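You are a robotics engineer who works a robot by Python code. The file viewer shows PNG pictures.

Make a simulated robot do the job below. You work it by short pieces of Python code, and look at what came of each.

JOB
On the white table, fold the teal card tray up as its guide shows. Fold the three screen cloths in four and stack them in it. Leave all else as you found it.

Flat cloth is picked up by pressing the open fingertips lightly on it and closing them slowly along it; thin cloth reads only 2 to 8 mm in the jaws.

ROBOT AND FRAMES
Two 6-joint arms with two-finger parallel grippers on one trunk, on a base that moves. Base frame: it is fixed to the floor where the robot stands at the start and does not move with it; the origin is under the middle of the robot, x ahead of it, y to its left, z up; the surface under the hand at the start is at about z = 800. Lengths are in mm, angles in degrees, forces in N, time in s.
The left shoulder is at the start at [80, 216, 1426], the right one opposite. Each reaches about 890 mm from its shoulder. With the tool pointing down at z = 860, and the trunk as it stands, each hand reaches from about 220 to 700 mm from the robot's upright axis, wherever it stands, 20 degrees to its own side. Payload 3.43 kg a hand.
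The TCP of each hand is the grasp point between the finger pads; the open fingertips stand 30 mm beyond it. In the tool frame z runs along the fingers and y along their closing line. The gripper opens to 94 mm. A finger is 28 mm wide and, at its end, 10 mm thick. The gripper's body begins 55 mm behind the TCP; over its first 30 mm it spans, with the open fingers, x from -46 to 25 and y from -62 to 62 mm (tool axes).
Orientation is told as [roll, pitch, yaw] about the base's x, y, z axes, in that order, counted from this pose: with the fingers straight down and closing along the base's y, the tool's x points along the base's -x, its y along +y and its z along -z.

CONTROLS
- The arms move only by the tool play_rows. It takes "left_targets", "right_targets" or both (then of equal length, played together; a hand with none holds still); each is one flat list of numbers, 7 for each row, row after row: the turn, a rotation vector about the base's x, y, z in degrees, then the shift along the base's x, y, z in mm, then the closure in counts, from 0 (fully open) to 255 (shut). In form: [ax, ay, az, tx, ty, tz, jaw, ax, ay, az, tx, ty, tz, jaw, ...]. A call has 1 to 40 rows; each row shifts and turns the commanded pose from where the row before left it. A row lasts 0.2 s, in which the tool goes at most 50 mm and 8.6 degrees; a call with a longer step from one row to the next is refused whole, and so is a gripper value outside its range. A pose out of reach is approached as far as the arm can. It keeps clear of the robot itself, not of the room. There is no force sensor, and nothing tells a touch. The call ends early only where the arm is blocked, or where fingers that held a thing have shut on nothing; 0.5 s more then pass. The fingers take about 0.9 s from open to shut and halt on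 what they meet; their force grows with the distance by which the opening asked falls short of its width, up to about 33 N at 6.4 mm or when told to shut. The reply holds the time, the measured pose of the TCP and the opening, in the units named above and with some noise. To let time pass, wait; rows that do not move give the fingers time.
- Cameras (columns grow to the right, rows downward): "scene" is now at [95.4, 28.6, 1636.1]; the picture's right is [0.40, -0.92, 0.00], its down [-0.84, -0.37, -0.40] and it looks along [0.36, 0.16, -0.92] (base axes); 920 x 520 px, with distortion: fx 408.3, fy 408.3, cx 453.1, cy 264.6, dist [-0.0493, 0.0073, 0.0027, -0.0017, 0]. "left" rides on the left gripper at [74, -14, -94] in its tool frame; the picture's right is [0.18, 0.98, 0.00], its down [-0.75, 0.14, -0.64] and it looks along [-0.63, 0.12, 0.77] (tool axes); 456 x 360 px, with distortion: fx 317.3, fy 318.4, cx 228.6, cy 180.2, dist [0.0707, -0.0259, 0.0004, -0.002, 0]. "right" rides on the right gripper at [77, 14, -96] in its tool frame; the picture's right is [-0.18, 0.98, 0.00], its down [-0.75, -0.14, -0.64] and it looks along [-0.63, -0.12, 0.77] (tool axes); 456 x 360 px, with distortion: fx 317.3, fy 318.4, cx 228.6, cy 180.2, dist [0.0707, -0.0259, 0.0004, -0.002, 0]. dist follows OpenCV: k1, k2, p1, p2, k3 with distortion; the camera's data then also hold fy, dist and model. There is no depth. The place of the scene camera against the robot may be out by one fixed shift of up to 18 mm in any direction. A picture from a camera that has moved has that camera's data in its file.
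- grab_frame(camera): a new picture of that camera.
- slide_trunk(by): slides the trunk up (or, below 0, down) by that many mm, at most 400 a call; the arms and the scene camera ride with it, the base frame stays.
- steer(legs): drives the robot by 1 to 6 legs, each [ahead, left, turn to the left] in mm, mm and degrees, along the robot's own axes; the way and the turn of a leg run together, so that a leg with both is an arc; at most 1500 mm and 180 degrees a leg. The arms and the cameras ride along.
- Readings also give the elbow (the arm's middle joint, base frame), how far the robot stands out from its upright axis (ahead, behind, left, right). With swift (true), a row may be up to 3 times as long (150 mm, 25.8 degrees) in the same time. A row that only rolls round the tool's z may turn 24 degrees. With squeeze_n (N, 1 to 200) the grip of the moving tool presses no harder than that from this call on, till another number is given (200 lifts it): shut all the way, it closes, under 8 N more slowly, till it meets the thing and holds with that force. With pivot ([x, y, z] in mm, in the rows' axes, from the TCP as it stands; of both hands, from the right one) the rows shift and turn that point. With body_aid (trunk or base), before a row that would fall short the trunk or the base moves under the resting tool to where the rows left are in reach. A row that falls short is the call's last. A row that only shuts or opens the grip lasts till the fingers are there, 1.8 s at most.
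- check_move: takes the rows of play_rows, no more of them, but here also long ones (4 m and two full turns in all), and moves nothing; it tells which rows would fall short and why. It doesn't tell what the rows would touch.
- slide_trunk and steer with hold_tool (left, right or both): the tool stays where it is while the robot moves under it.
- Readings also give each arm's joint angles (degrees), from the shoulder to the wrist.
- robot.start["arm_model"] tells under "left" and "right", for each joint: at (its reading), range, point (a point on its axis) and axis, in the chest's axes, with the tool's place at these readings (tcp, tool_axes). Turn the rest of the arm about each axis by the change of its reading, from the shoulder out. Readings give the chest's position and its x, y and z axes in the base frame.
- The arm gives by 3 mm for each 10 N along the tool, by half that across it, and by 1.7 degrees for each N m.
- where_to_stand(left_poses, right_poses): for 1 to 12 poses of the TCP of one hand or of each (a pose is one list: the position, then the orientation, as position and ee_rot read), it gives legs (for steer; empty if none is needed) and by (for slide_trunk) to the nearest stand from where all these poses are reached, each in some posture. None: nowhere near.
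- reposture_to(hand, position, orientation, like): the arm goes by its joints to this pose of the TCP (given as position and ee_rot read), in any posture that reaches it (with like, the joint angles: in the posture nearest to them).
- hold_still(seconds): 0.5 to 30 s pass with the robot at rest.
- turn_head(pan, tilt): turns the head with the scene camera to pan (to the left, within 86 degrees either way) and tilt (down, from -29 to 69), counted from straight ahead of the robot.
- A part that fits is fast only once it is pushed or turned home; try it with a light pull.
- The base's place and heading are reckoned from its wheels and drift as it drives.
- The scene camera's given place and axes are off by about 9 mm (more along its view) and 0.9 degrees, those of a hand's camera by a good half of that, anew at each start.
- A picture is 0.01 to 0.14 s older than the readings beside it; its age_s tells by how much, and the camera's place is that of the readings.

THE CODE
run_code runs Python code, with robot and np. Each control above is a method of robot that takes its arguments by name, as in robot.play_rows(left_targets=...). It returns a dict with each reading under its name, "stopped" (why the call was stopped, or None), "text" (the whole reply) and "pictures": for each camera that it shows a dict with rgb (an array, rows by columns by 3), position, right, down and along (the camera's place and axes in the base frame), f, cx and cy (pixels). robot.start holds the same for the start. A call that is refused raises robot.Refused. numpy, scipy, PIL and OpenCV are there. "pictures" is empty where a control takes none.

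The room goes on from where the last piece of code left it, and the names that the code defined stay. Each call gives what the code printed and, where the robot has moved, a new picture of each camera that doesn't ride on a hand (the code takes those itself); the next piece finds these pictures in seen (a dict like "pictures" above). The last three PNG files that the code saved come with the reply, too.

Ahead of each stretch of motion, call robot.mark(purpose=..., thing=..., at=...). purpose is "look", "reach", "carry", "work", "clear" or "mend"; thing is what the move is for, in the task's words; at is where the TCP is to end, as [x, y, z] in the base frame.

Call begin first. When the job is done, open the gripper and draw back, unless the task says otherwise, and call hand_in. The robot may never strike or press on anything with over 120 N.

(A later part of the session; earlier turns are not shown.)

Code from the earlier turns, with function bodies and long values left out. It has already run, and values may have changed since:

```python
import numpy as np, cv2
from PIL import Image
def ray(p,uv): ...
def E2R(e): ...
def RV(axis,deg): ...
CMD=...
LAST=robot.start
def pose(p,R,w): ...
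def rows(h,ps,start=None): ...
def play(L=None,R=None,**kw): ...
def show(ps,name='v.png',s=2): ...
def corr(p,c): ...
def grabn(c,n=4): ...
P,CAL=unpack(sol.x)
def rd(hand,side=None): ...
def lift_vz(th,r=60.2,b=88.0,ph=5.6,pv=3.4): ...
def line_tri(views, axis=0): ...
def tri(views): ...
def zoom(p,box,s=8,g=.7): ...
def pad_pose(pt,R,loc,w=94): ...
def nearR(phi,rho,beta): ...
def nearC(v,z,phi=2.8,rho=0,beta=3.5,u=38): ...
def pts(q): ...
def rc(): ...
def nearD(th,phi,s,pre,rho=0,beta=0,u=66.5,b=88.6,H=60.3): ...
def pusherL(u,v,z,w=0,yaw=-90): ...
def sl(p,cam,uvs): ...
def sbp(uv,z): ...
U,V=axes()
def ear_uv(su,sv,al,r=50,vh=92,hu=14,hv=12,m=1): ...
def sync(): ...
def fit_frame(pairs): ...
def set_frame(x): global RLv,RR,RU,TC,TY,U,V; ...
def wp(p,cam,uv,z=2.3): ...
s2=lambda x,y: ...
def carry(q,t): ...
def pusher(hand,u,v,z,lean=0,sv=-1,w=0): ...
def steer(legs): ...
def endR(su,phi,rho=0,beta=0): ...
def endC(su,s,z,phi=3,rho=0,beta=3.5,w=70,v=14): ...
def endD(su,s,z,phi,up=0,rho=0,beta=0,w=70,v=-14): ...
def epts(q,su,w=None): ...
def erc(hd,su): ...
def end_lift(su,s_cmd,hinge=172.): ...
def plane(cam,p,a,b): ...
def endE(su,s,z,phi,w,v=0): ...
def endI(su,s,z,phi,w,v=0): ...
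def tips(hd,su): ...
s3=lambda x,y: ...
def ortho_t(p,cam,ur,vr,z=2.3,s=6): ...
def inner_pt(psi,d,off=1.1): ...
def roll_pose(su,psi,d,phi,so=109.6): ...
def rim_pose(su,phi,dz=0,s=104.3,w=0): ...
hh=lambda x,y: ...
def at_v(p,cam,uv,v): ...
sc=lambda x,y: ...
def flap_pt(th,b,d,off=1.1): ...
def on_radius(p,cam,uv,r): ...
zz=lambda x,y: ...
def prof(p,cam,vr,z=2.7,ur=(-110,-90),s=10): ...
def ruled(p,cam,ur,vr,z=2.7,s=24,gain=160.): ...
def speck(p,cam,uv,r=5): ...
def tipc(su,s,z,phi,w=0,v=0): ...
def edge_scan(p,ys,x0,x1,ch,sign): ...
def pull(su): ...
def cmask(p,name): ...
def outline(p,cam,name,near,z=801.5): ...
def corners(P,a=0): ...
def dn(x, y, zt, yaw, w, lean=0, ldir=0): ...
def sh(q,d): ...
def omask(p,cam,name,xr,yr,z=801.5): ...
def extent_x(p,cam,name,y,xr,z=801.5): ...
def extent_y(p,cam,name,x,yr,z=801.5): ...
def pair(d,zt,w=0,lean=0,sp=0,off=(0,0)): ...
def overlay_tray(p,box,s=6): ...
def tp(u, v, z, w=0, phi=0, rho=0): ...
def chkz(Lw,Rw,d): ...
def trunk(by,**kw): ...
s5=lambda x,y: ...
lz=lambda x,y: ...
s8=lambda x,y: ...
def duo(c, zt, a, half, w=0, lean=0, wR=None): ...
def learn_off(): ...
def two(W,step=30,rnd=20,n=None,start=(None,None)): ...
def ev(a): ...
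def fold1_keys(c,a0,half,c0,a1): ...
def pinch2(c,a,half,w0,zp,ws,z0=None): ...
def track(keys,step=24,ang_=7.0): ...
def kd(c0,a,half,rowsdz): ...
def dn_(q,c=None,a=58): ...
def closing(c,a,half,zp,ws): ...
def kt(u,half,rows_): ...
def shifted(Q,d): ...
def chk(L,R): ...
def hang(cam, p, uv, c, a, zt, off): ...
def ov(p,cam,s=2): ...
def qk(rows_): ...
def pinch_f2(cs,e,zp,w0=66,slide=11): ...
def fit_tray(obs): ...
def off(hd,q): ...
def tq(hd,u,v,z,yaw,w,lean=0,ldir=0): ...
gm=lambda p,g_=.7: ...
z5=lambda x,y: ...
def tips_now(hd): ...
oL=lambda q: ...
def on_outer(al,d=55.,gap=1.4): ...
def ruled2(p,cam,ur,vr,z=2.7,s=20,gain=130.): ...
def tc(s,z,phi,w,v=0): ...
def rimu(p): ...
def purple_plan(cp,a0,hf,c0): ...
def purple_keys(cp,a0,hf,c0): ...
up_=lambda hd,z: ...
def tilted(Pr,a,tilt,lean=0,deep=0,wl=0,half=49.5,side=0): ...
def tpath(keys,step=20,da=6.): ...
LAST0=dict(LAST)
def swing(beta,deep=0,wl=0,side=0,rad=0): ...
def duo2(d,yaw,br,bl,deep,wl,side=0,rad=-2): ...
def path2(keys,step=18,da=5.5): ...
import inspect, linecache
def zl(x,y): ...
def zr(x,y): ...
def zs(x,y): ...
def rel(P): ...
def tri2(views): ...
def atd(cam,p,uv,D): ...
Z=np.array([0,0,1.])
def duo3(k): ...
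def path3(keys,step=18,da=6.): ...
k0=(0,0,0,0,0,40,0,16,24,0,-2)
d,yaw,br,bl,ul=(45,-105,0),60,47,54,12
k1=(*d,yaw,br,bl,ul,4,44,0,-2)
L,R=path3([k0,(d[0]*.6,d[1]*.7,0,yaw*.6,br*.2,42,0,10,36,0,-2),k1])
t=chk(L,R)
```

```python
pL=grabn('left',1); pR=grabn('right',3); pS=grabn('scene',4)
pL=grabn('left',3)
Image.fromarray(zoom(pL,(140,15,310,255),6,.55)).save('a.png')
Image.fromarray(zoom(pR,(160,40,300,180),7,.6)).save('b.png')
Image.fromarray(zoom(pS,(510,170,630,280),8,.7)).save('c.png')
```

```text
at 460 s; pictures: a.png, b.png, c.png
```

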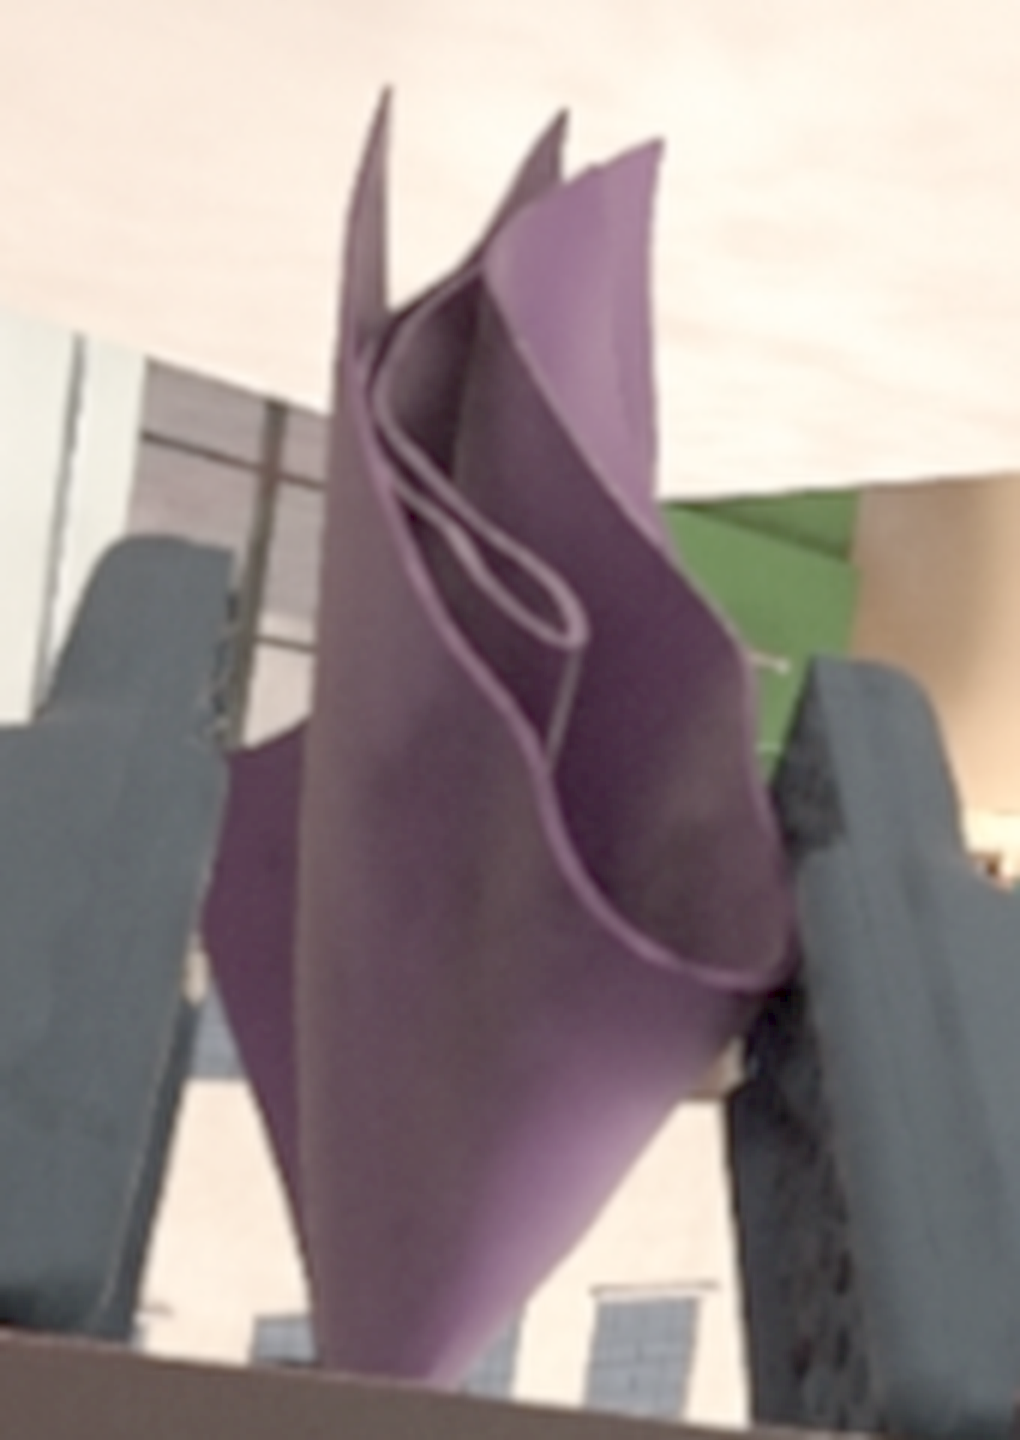

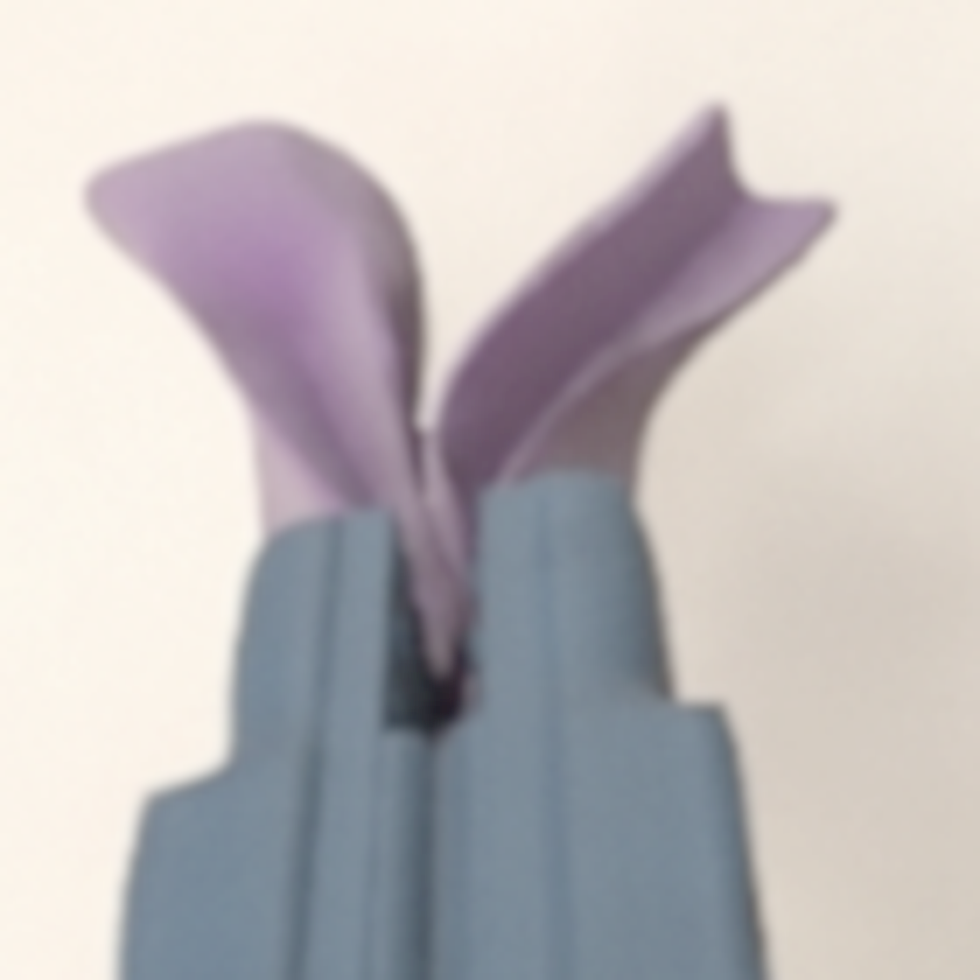

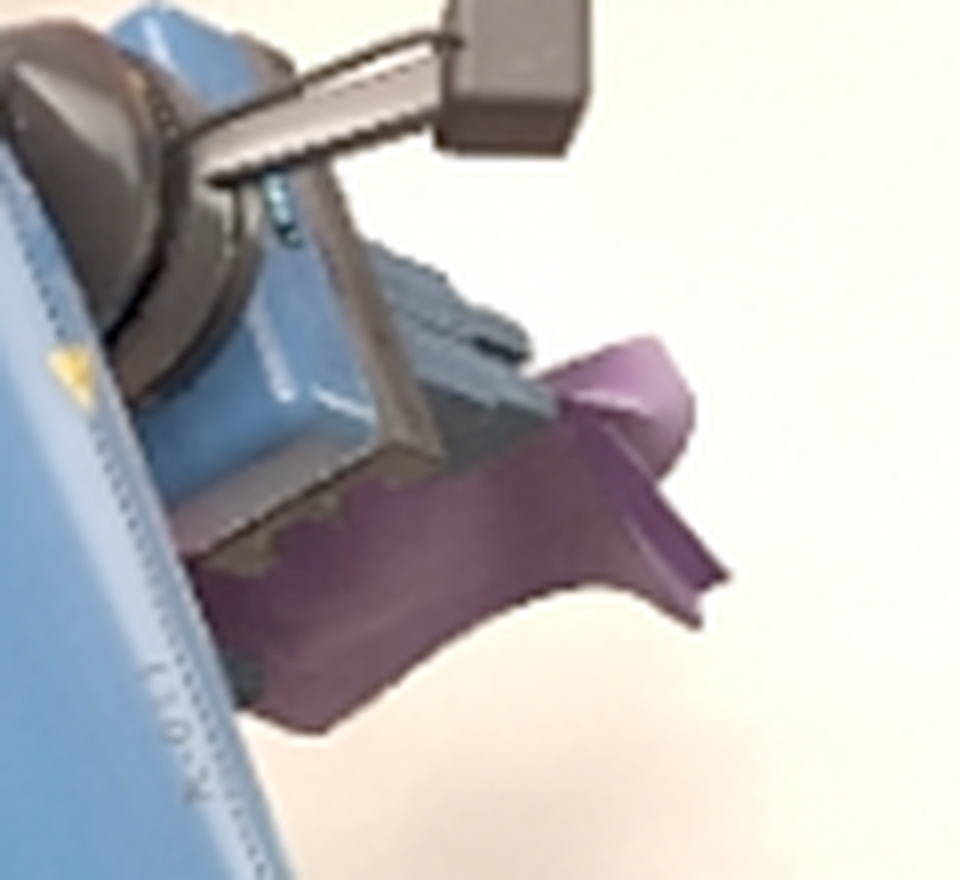

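```python
def zl(x,y): return (140+x/6-.5,15+y/6-.5)
Rr_=E2R(LAST['right_ee_rot']); G=np.array(LAST['right_position'])+Rr_@[0,0,20]
Rl_=E2R(LAST['left_ee_rot']); Pl=np.array(LAST['left_position'])
def inL(P): return np.round(Rl_.T@(P-Pl),0)
def inR(P): return np.round(Rr_.T@(P-np.array(LAST['right_position'])),0)
def atd(cam,p,uv,D):
    q=corr(p,CAL[cam]); d=ray(q,[uv])[0]; o=q['position']-G; b=o@d; disc=b*b-(o@o-D*D)
    if disc<0: return None
    return G+o+d*(-b-np.sqrt(disc))
for nm,l in dict(inner=(578,638),outer=(760,985),outerL=(545,780),farE=(748,660),innerbend=(378,390)).items():
    for D in (100,106,112,120):
        P=atd('left',pL,zl(*l),D)
        if P is not None: print(nm,D,'L',inL(P),'R',inR(P))
print('G in L',inL(G))
def zr(x,y): return (160+x/7-.5,40+y/7-.5)
def zs(x,y): return (510+x/8-.5,170+y/8-.5)
for nm,(a,b) in dict(n1=((718,103),(730,575)),n2=((835,210),(698,625)),f=((88,195),(650,338))).items():
    P,e=tri2([('right',pR,zr(*a)),('scene',pS,zs(*b))]); print(nm,inR(P),round(e,1),np.linalg.norm(P-G).round())
for nm,l in dict(c1=(388,88),c2=(566,110),c3=(660,140)).items():
    q=corr(pL,CAL['left']); d=ray(q,[zl(*l)])[0]; o=q['position']-G; b=o@d; P=G+o+d*(-b+np.sqrt(b*b-(o@o-163**2))); print(nm,inR(P),P.round())
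P=atd('scene',pS,zs(320,735),160); print('scene low corner',inR(P) if P is not None else None)
```

```text
inner 100 L [ 3.  5. 42.] R [-93.  -7.  55.]
inner 106 L [11.  3. 27.] R [-104.   -5.   41.]
inner 112 L [18.  2. 15.] R [-111.   -3.   30.]
inner 120 L [25.  0.  3.] R [-120.   -1.   19.]
outer 100 L [ 2. 18. -1.] R [-98. -19.  12.]
outer 106 L [ 7. 16. -7.] R [-104.  -17.    7.]
outer 112 L [ 12.  14. -13.] R [-109.  -15.    1.]
outer 120 L [ 18.  12. -21.] R [-116.  -13.   -6.]
outerL 100 L [ 6.  2. 15.] R [-100.   -3.   29.]
outerL 106 L [11.  1.  7.] R [-106.   -2.   21.]
outerL 112 L [16. -0. -1.] R [-112.   -1.   14.]
outerL 120 L [ 22.  -1. -10.] R [-119.    0.    6.]
farE 106 L [ 9. 18. 32.] R [-101.  -19.   45.]
farE 112 L [17. 15. 18.] R [-110.  -16.   33.]
farE 120 L [24. 12.  5.] R [-119.  -13.   20.]
innerbend 120 L [ 24. -15.  37.] R [-115.   13.   53.]
G in L [-94.  -0.  19.]
n1 [  2.  24. 124.] 0.3 107.0
n2 [ -7.  34. 117.] 0.1 103.0
f [  4. -41. 128.] 0.1 115.0
c1 [-96.  17. 151.] [ 528. -290.  852.]
c2 [-97.  -4. 151.] [ 544. -277.  851.]
c3 [-96. -16. 151.] [ 554. -271.  852.]
scene low corner [   6.  101. -104.]
at 460 s; pictures: none, as the robot has not moved
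```

```python
for k2 in [(45,-105,0,60,70,76,12,6,46,4,-2),(45,-105,0,64,70,77,12,6,46,4,-2),(45,-120,0,68,70,77,12,6,46,4,-2),(45,-105,10,70,68,76,12,6,46,4,-2)]:
    L,R=path3([k1,k2]); t=chk(L,R); print(k2,t,len(L))
    if 'every row' in t: break
if 'every row' in t:
    robot.mark(purpose='mend',thing='purple screen cloth',at=[float(x) for x in R[-1]['p']])
    r=play(L,R); print([k for k in r if 'reach' in k])
    pS=grabn('scene',3); pR=grabn('right',3); pL=grabn('left',3); show([gm(pL),gm(pR)],'h.png',2)
    Image.fromarray(zoom(pL,(140,15,310,255),6,.55)).save('a.png')
```

```text
(45, -105, 0, 60, 70, 76, 12, 6, 46, 4, -2) every row is in reach 5
t 461.1 stopped: None
  left [ 504.6 -221.6  932.5] [2.0, -76.1, -55.6] w 44.3 err [ 0.3 -0.4  0. ] aerr 0.3
  right [ 511.8 -239.4 1028.4] [0.5, 69.9, 126.5] w 4.3 err [-1.1 -1.  -0.9] aerr 0.5
[]
at 462 s; pictures: scene, h.png, a.png
```

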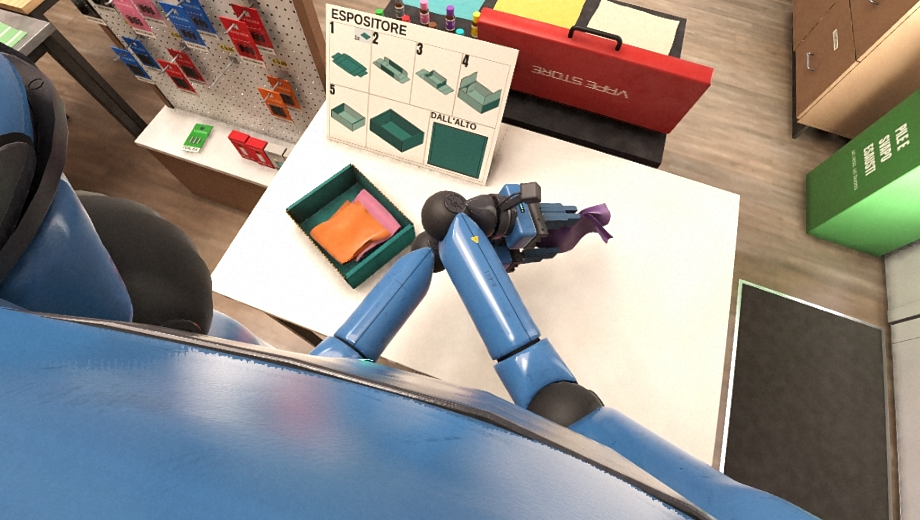

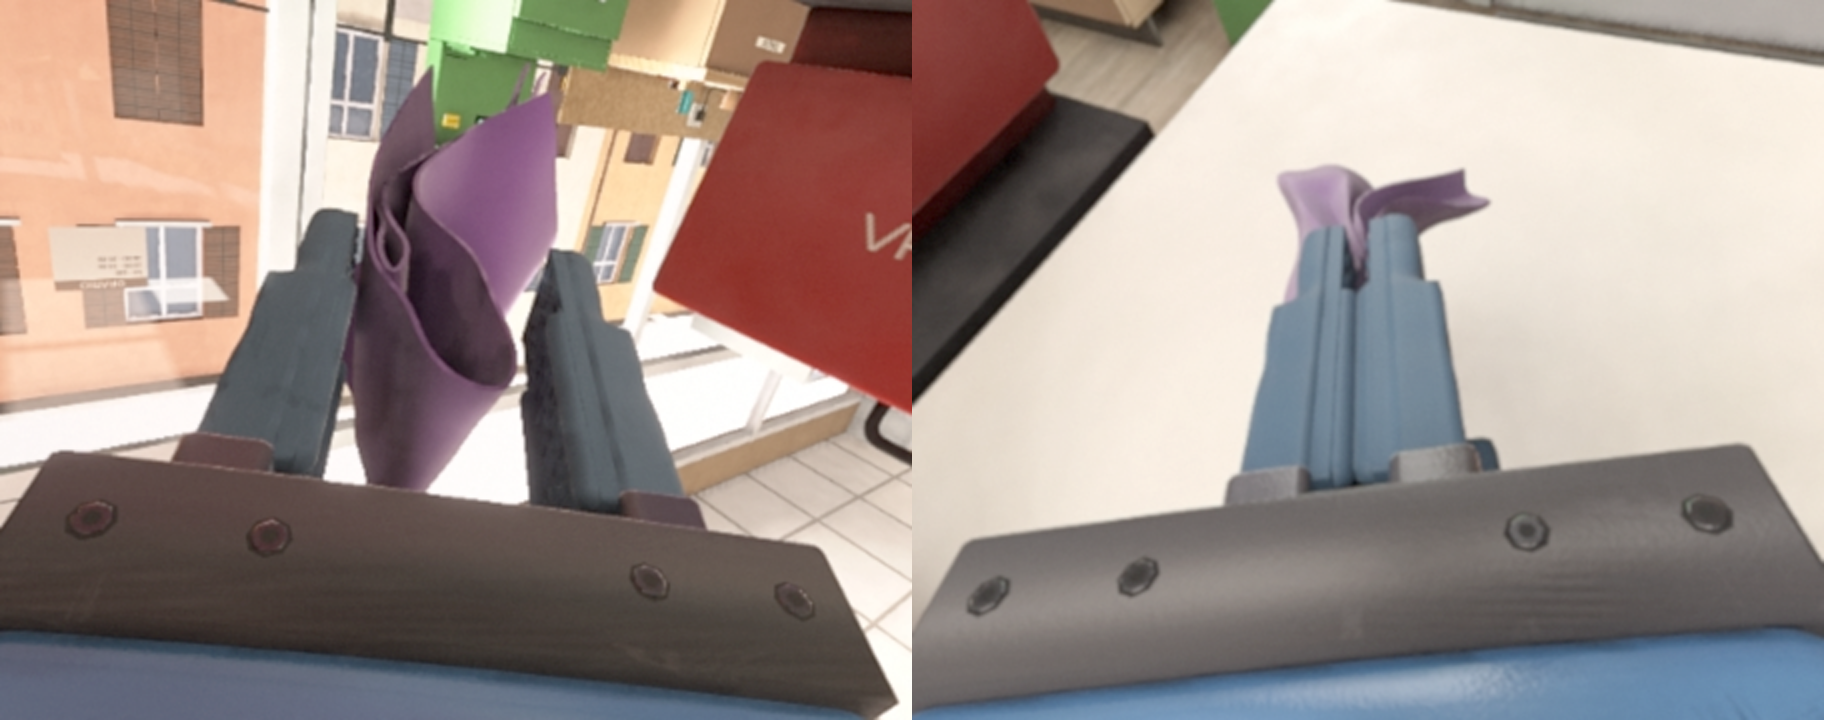

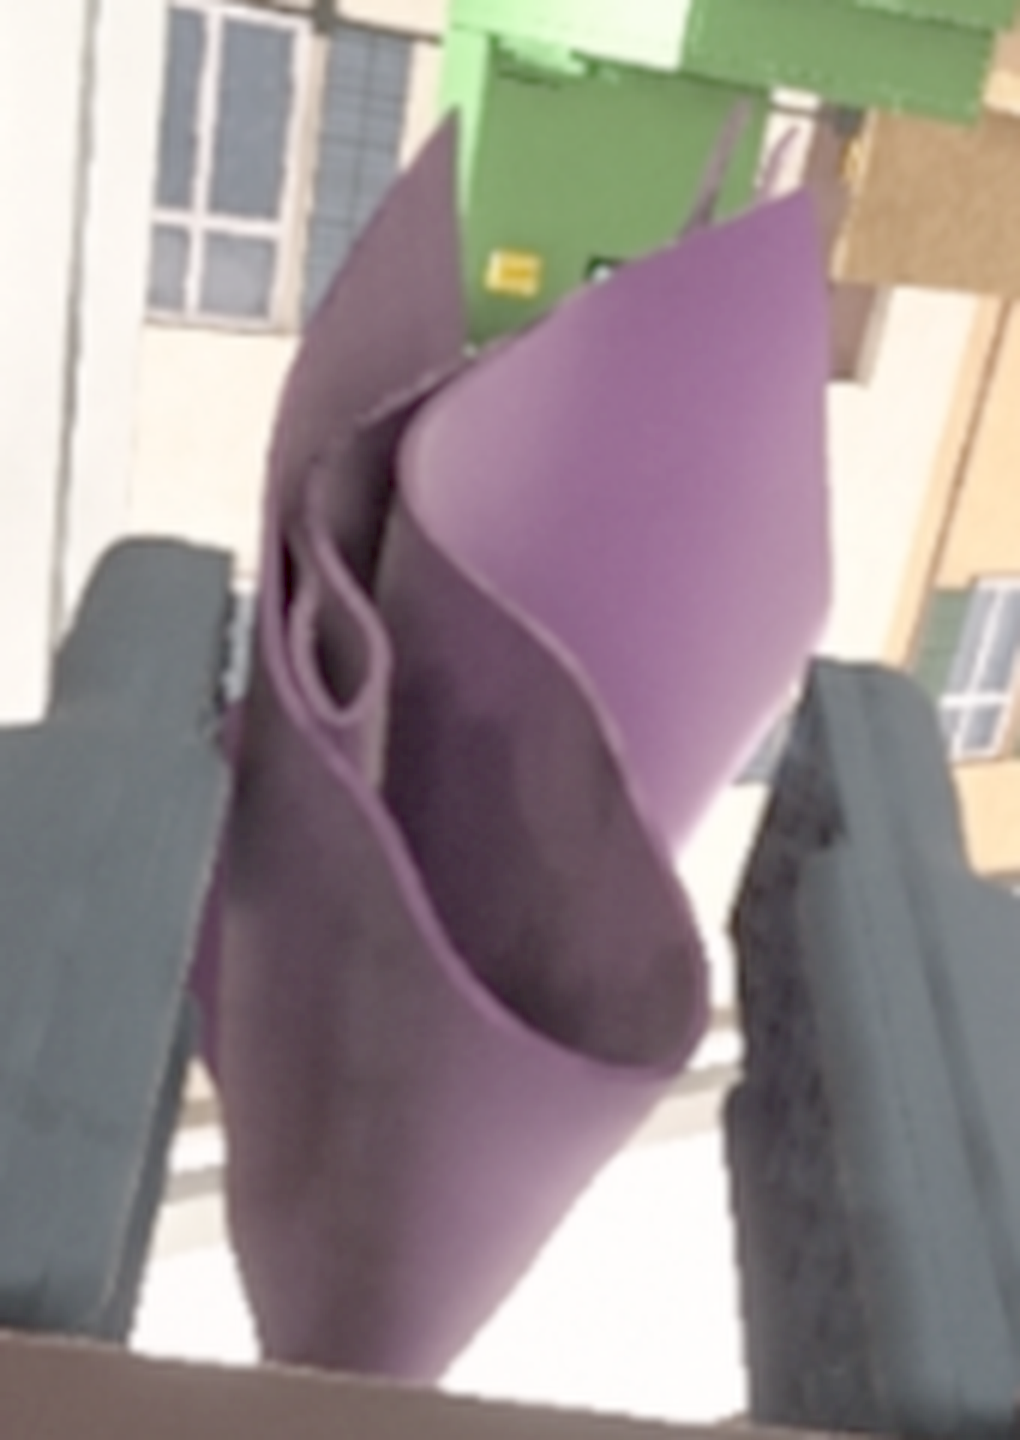

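```python
def frames():
    global Rr_,G,Rl_,Pl
    Rr_=E2R(LAST['right_ee_rot']); G=np.array(LAST['right_position'])+Rr_@[0,0,20]
    Rl_=E2R(LAST['left_ee_rot']); Pl=np.array(LAST['left_position'])
frames()
pL_a=grabn('left',8); Image.fromarray(zoom(pL_a,(140,15,310,255),6,.55)).save('a.png')
for nm,l in dict(inner=(335,718),outer=(640,1075),side=(240,740)).items():
    for D in (100,106,112,120):
        P=atd('left',pL_a,zl(*l),D)
        if P is not None: print(nm,D,'L',inL(P),'R',inR(P))
k3=(45,-105,0,60,70,76,12,22,50,0,-2)
L=[duo3(np.array(k2)*(1-s)+s*np.array(k3))[0] for s in (.3,.75,1)]
t=robot.check_move(left_targets=rows('left',L))['text']; print(t[:200])
if 'every row' in t:
    robot.mark(purpose='mend',thing='purple screen cloth',at=[float(x) for x in L[-1]['p']])
    r=play(L,None)
    pL_b=grabn('left',8); Image.fromarray(zoom(pL_b,(140,15,310,255),6,.55)).save('b.png')
```

```text
inner 100 L [  4. -14.  22.] R [-98.   9.  37.]
inner 106 L [ 10. -14.  12.] R [-105.    9.   28.]
inner 112 L [ 16. -14.   3.] R [-112.    9.   20.]
inner 120 L [ 22. -14.  -7.] R [-119.    9.   11.]
outer 100 L [  0.  10. -10.] R [-98. -15.   5.]
outer 106 L [  5.   8. -16.] R [-103.  -13.    0.]
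outer 112 L [ 10.   7. -21.] R [-109.  -12.   -4.]
outer 120 L [ 16.   5. -28.] R [-116.  -10.  -11.]
side 100 L [  3. -21.  18.] R [-98.  15.  33.]
side 106 L [  9. -20.   8.] R [-105.   15.   25.]
side 112 L [ 15. -20.   0.] R [-111.   14.   18.]
side 120 L [ 21. -19. -10.] R [-119.   14.    8.]
every row is in reach
t 462.6 stopped: None
  left [ 509.9 -235.5  929.2] [2.0, -76.1, -55.6] w 50.4 err [-0.  -0.2  0.3] aerr 0.3
  right [ 512.  -239.3 1027.9] [0.8, 70.3, 126.6] w 4.3 err [-0.9 -0.9 -1.4] aerr 0.4
at 463 s; pictures: scene, a.png, b.png
```

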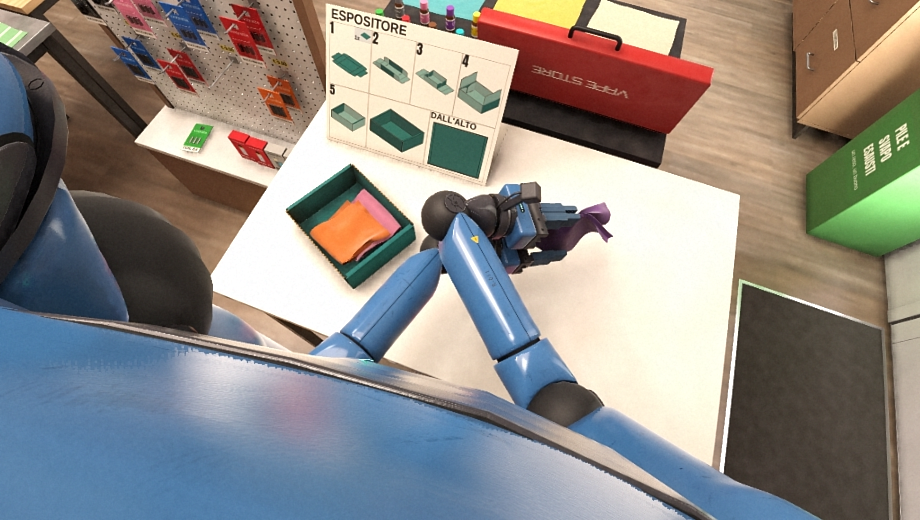

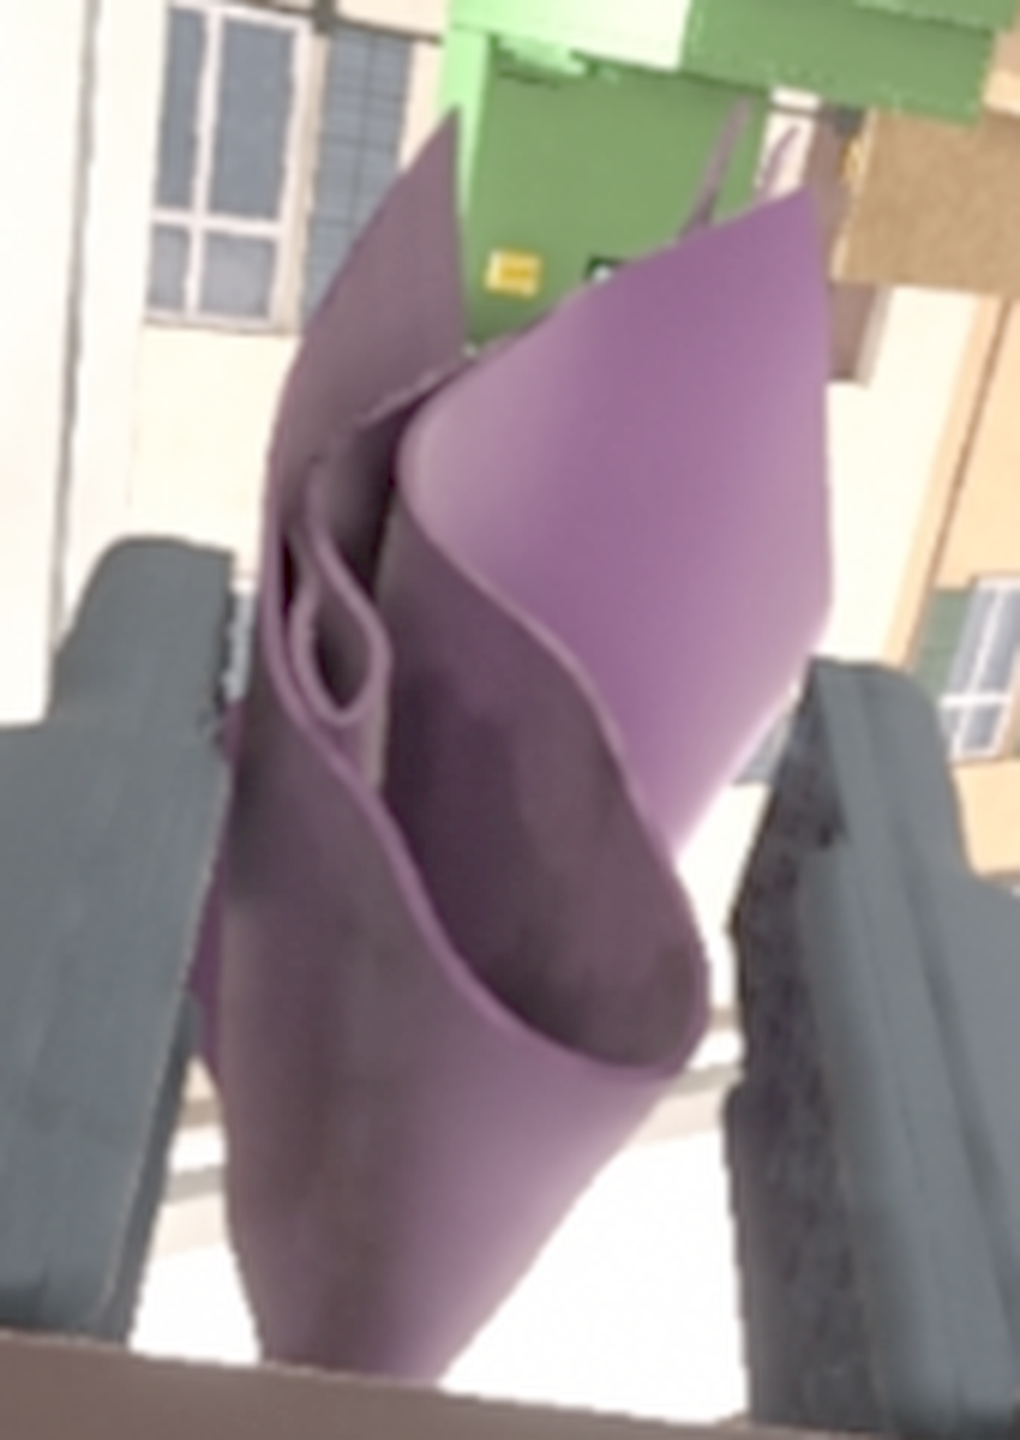

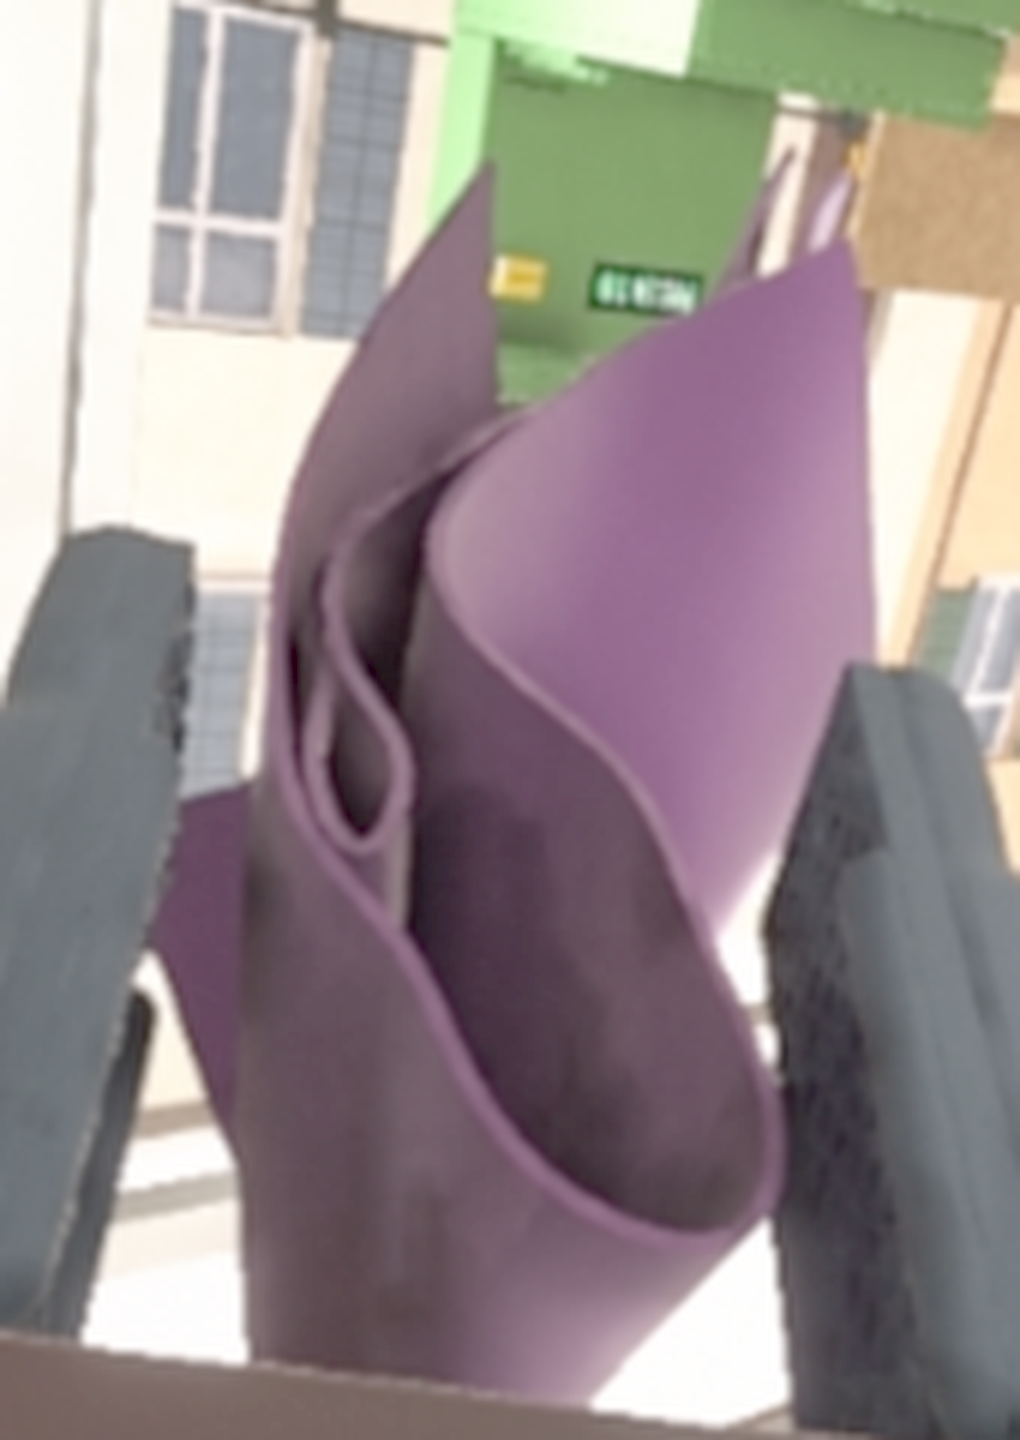

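```python
frames()
def inL1(P): return np.round(Rl_.T@(P-Pl),1)
pb=dict(pL_b); 
for k in('right','down','along'): pb[k]=pL_a[k]
print('baseline',(Rl_.T@(pL_b['position']-pL_a['position'])).round(2),pL_a['sd'].round(2))
for nm,(a,b) in dict(inner=((336,720),(360,848)),outer=((632,1072),(690,1238)),nearO=((458,106),(494,160)),i1=((748,100),(792,146)),i2=((796,128),(850,168)),farO=((808,186),(846,236)),farbend=((402,465),(432,545))).items():
    P,e=tri2([('left',pL_a,zl(*a)),('left',pL_b,zl(*b))]); print(nm,'L',inL1(P),'R',inR(P),'D',np.linalg.norm(P-G).round(),round(e,2))
# what fold 1 left on the table
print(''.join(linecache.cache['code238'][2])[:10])
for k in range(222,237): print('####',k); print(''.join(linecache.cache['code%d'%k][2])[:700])
```

```text
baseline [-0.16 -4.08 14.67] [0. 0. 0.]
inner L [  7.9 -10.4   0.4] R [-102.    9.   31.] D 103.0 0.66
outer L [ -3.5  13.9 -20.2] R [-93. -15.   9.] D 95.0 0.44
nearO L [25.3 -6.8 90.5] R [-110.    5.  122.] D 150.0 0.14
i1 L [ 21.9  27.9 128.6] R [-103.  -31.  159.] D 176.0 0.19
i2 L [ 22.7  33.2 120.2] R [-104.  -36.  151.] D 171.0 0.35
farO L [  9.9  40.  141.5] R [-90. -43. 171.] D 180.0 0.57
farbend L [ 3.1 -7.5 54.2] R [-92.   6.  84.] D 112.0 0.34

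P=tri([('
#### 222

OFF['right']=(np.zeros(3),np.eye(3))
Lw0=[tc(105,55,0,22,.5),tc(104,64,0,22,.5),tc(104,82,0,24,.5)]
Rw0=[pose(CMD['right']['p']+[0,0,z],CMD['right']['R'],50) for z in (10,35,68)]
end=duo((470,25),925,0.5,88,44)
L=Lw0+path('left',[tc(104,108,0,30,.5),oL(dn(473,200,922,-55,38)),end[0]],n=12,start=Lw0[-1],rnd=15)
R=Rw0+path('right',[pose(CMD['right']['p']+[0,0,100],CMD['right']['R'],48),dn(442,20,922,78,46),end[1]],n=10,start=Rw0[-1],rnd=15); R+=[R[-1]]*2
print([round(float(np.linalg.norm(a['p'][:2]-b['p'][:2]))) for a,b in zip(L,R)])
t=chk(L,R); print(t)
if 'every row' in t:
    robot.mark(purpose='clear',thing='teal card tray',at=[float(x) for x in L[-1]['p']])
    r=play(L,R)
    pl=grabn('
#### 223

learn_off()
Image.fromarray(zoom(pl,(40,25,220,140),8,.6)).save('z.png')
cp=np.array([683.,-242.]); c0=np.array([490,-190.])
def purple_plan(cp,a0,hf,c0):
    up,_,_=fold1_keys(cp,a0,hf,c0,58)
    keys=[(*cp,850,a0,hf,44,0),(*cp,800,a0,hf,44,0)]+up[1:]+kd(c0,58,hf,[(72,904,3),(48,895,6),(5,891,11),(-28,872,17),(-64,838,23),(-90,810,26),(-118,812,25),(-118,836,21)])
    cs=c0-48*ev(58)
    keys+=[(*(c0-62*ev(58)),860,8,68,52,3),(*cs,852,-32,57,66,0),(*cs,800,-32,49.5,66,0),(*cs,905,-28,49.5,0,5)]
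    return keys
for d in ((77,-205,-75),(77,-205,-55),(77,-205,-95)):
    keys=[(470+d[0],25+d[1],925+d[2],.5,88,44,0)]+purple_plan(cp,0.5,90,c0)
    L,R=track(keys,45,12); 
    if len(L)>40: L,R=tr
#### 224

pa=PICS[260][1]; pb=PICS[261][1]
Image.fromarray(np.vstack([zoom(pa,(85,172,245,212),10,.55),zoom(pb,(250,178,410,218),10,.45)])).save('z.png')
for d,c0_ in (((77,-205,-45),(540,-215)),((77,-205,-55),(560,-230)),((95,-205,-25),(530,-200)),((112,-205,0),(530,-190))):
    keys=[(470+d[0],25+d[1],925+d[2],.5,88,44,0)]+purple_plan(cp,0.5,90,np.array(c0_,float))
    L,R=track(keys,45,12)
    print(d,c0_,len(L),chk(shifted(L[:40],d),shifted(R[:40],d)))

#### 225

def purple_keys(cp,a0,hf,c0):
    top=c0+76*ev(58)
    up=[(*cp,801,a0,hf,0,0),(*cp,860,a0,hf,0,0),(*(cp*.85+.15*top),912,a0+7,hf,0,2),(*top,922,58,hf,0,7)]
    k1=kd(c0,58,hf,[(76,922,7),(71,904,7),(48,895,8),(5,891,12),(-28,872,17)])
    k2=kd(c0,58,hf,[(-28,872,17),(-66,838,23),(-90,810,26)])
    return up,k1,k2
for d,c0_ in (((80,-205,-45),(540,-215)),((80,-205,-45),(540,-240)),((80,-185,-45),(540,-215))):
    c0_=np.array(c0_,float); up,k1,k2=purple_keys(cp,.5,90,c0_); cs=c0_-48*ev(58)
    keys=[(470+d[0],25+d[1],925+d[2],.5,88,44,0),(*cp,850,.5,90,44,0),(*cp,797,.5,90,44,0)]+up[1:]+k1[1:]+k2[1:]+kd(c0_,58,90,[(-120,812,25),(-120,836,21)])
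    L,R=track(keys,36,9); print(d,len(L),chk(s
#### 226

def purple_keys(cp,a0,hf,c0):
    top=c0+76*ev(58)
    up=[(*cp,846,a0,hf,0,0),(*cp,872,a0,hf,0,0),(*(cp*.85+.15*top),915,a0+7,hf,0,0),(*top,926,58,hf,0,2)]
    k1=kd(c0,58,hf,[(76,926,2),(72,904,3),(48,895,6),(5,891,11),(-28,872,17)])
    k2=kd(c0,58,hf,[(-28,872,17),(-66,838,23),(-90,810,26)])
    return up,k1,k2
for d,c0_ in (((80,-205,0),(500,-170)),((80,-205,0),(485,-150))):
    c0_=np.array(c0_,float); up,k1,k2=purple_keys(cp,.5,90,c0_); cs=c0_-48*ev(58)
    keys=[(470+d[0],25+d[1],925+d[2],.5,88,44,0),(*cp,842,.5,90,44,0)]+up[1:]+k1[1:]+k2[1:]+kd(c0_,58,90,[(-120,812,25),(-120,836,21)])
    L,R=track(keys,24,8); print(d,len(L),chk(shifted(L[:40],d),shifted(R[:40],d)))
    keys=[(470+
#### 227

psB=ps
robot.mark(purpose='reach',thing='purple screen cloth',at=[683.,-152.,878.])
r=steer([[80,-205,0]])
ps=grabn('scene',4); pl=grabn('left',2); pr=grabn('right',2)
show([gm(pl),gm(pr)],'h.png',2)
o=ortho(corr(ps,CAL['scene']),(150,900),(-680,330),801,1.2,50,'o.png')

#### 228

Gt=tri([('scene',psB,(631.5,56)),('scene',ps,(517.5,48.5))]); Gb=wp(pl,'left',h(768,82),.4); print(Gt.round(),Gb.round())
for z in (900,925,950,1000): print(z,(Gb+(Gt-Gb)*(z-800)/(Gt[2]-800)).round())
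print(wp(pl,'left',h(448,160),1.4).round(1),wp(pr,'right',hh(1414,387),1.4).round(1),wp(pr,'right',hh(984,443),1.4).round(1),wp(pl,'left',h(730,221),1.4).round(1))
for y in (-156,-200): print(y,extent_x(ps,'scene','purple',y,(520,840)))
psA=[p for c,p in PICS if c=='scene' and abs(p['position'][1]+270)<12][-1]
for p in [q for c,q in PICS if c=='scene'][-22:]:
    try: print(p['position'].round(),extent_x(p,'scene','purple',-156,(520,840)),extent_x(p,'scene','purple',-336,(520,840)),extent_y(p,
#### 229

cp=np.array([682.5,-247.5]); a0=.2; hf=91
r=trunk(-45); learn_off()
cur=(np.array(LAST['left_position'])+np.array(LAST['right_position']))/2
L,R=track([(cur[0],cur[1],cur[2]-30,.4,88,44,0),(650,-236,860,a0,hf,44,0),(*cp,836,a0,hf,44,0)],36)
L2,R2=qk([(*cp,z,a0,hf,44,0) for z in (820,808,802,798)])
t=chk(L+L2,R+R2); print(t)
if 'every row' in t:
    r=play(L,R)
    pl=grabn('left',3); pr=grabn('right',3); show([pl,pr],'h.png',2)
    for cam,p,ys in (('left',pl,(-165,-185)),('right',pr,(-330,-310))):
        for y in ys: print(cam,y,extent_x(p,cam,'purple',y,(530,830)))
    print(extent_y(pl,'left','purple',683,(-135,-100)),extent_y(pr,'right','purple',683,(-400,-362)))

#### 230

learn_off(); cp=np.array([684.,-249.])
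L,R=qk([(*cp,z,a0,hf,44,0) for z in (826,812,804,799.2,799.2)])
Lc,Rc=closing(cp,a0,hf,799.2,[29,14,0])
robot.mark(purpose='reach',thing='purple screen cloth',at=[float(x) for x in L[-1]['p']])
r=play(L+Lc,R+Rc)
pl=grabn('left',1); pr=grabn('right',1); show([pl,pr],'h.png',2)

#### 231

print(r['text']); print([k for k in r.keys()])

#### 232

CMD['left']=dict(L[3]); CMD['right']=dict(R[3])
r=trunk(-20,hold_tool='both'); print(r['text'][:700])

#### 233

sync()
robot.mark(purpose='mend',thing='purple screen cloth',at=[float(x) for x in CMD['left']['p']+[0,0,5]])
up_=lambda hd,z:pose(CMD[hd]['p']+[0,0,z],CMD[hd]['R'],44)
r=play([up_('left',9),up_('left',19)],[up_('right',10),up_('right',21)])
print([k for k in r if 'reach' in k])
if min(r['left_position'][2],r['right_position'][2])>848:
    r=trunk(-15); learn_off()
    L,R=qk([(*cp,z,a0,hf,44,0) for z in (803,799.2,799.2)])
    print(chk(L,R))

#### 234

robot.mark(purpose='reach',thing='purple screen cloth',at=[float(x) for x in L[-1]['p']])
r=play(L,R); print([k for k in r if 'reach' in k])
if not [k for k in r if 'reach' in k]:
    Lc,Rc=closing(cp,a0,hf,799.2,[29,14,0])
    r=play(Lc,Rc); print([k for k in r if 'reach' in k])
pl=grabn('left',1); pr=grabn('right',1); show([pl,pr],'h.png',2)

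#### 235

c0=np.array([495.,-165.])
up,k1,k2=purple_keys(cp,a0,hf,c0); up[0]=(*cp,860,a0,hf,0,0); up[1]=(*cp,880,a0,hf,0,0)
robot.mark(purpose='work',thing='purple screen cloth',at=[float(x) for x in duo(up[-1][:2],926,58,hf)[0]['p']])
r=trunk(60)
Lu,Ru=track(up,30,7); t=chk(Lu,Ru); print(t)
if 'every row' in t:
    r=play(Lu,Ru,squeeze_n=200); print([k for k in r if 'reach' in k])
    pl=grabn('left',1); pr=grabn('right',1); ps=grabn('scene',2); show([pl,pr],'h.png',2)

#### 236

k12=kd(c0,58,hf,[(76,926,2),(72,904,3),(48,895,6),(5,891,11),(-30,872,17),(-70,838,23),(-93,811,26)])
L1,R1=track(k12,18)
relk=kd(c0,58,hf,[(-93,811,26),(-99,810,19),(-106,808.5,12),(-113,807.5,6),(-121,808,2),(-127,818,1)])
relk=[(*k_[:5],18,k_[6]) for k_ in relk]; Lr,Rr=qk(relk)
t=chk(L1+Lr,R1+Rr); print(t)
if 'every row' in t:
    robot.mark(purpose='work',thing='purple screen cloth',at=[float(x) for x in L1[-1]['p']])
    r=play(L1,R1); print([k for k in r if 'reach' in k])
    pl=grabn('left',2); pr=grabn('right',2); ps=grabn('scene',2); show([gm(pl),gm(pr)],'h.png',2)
at 463 s; pictures: none, as the robot has not moved
```

```python
def kk(deep,w,side=0,rad=-8,bl=76,br=70): return (45,-105,0,60,br,bl,12,deep,w,side,rad)
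L=[duo3(k)[0] for k in (kk(16,44,0,-4),kk(7,38,0,-7),kk(1,34),kk(1,22),kk(1,12))]
t=robot.check_move(left_targets=rows('left',L))['text']; print(t[:200])
if 'every row' in t:
    robot.mark(purpose='mend',thing='purple screen cloth',at=[float(x) for x in L[-1]['p']])
    r=play(L,None)
    pL_c=grabn('left',4); Image.fromarray(zoom(pL_c,(140,15,310,255),6,.55)).save('b.png')
```

```text
every row is in reach
t 473.7 stopped: None
  left [ 498.6 -220.1  940.1] [1.6, -76.4, -55.1] w 12.2 err [-0.  -0.   0.4] aerr 0.2
  right [ 512.  -239.3 1027.8] [0.8, 70.3, 126.6] w 4.3 err [-0.9 -0.9 -1.5] aerr 0.4
at 474 s; pictures: scene, b.png
```

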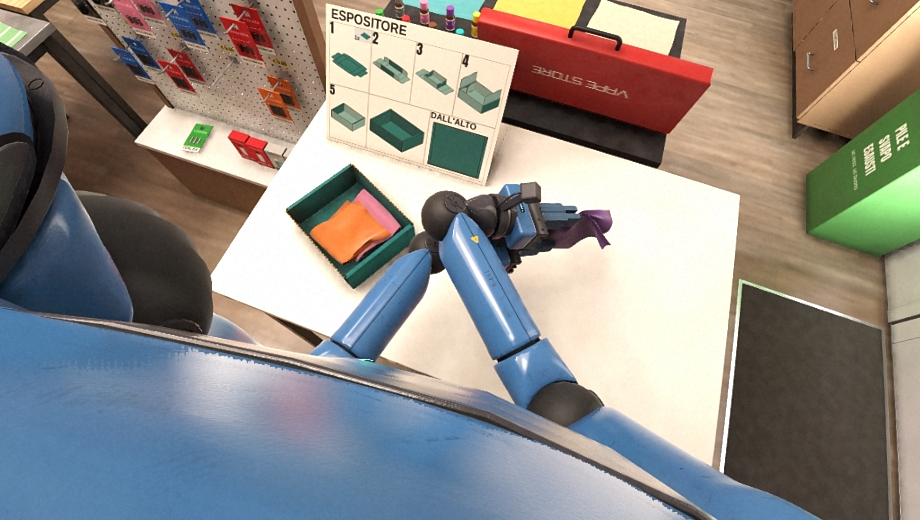

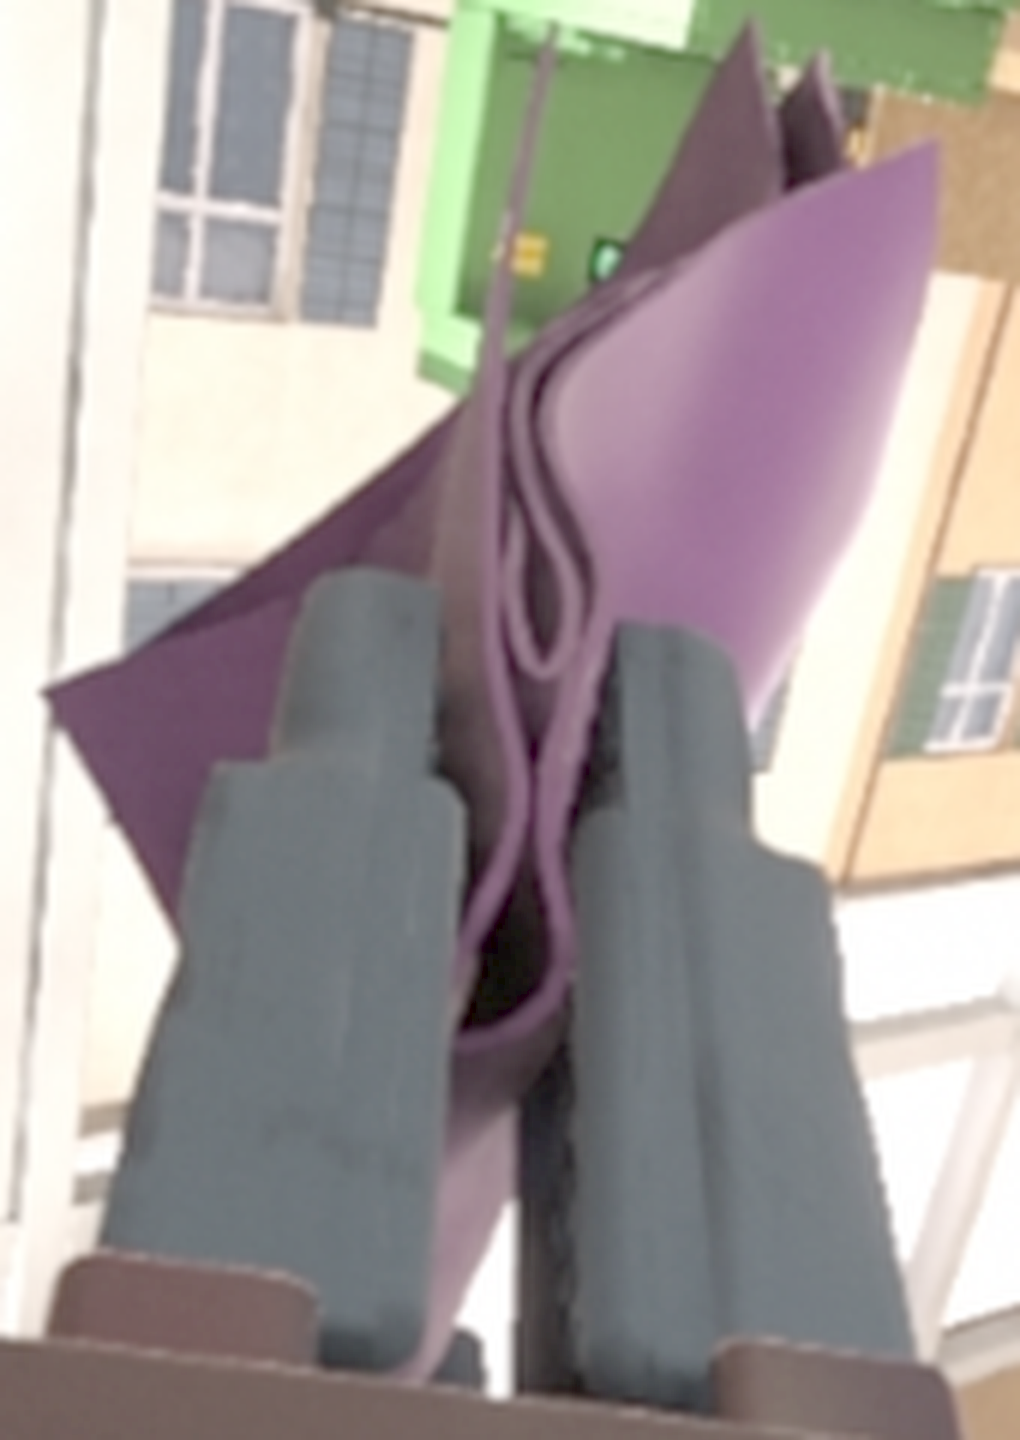

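```python
frames()
def rep(p,pts,Ds=(100,106,112)):
    for nm,l in pts.items():
        print(nm,[inL(atd('left',p,zl(*l),D)).tolist() for D in Ds if atd('left',p,zl(*l),D) is not None])
rep(pL_c,dict(inner=(545,675),outer=(490,1045)))
L=[duo3(k)[0] for k in (kk(6,12),kk(13,12),kk(19,12))]
r=play(L,None)
pL_d=grabn('left',2); Image.fromarray(zoom(pL_d,(140,15,310,255),6,.55)).save('b.png')
```

```text
inner [[11.0, 1.0, 20.0], [17.0, -0.0, 11.0], [22.0, -1.0, 3.0]]
outer [[5.0, -1.0, -14.0], [9.0, -2.0, -19.0], [13.0, -3.0, -24.0]]
t 474.8 stopped: None
  left [ 508.7 -234.8  935.9] [1.6, -76.4, -55.1] w 12.2 err [-0.3 -0.7  0.5] aerr 0.2
  right [ 512.  -239.4 1027.8] [0.8, 70.3, 126.6] w 4.3 err [-0.9 -1.  -1.5] aerr 0.4
at 475 s; pictures: scene, b.png
```

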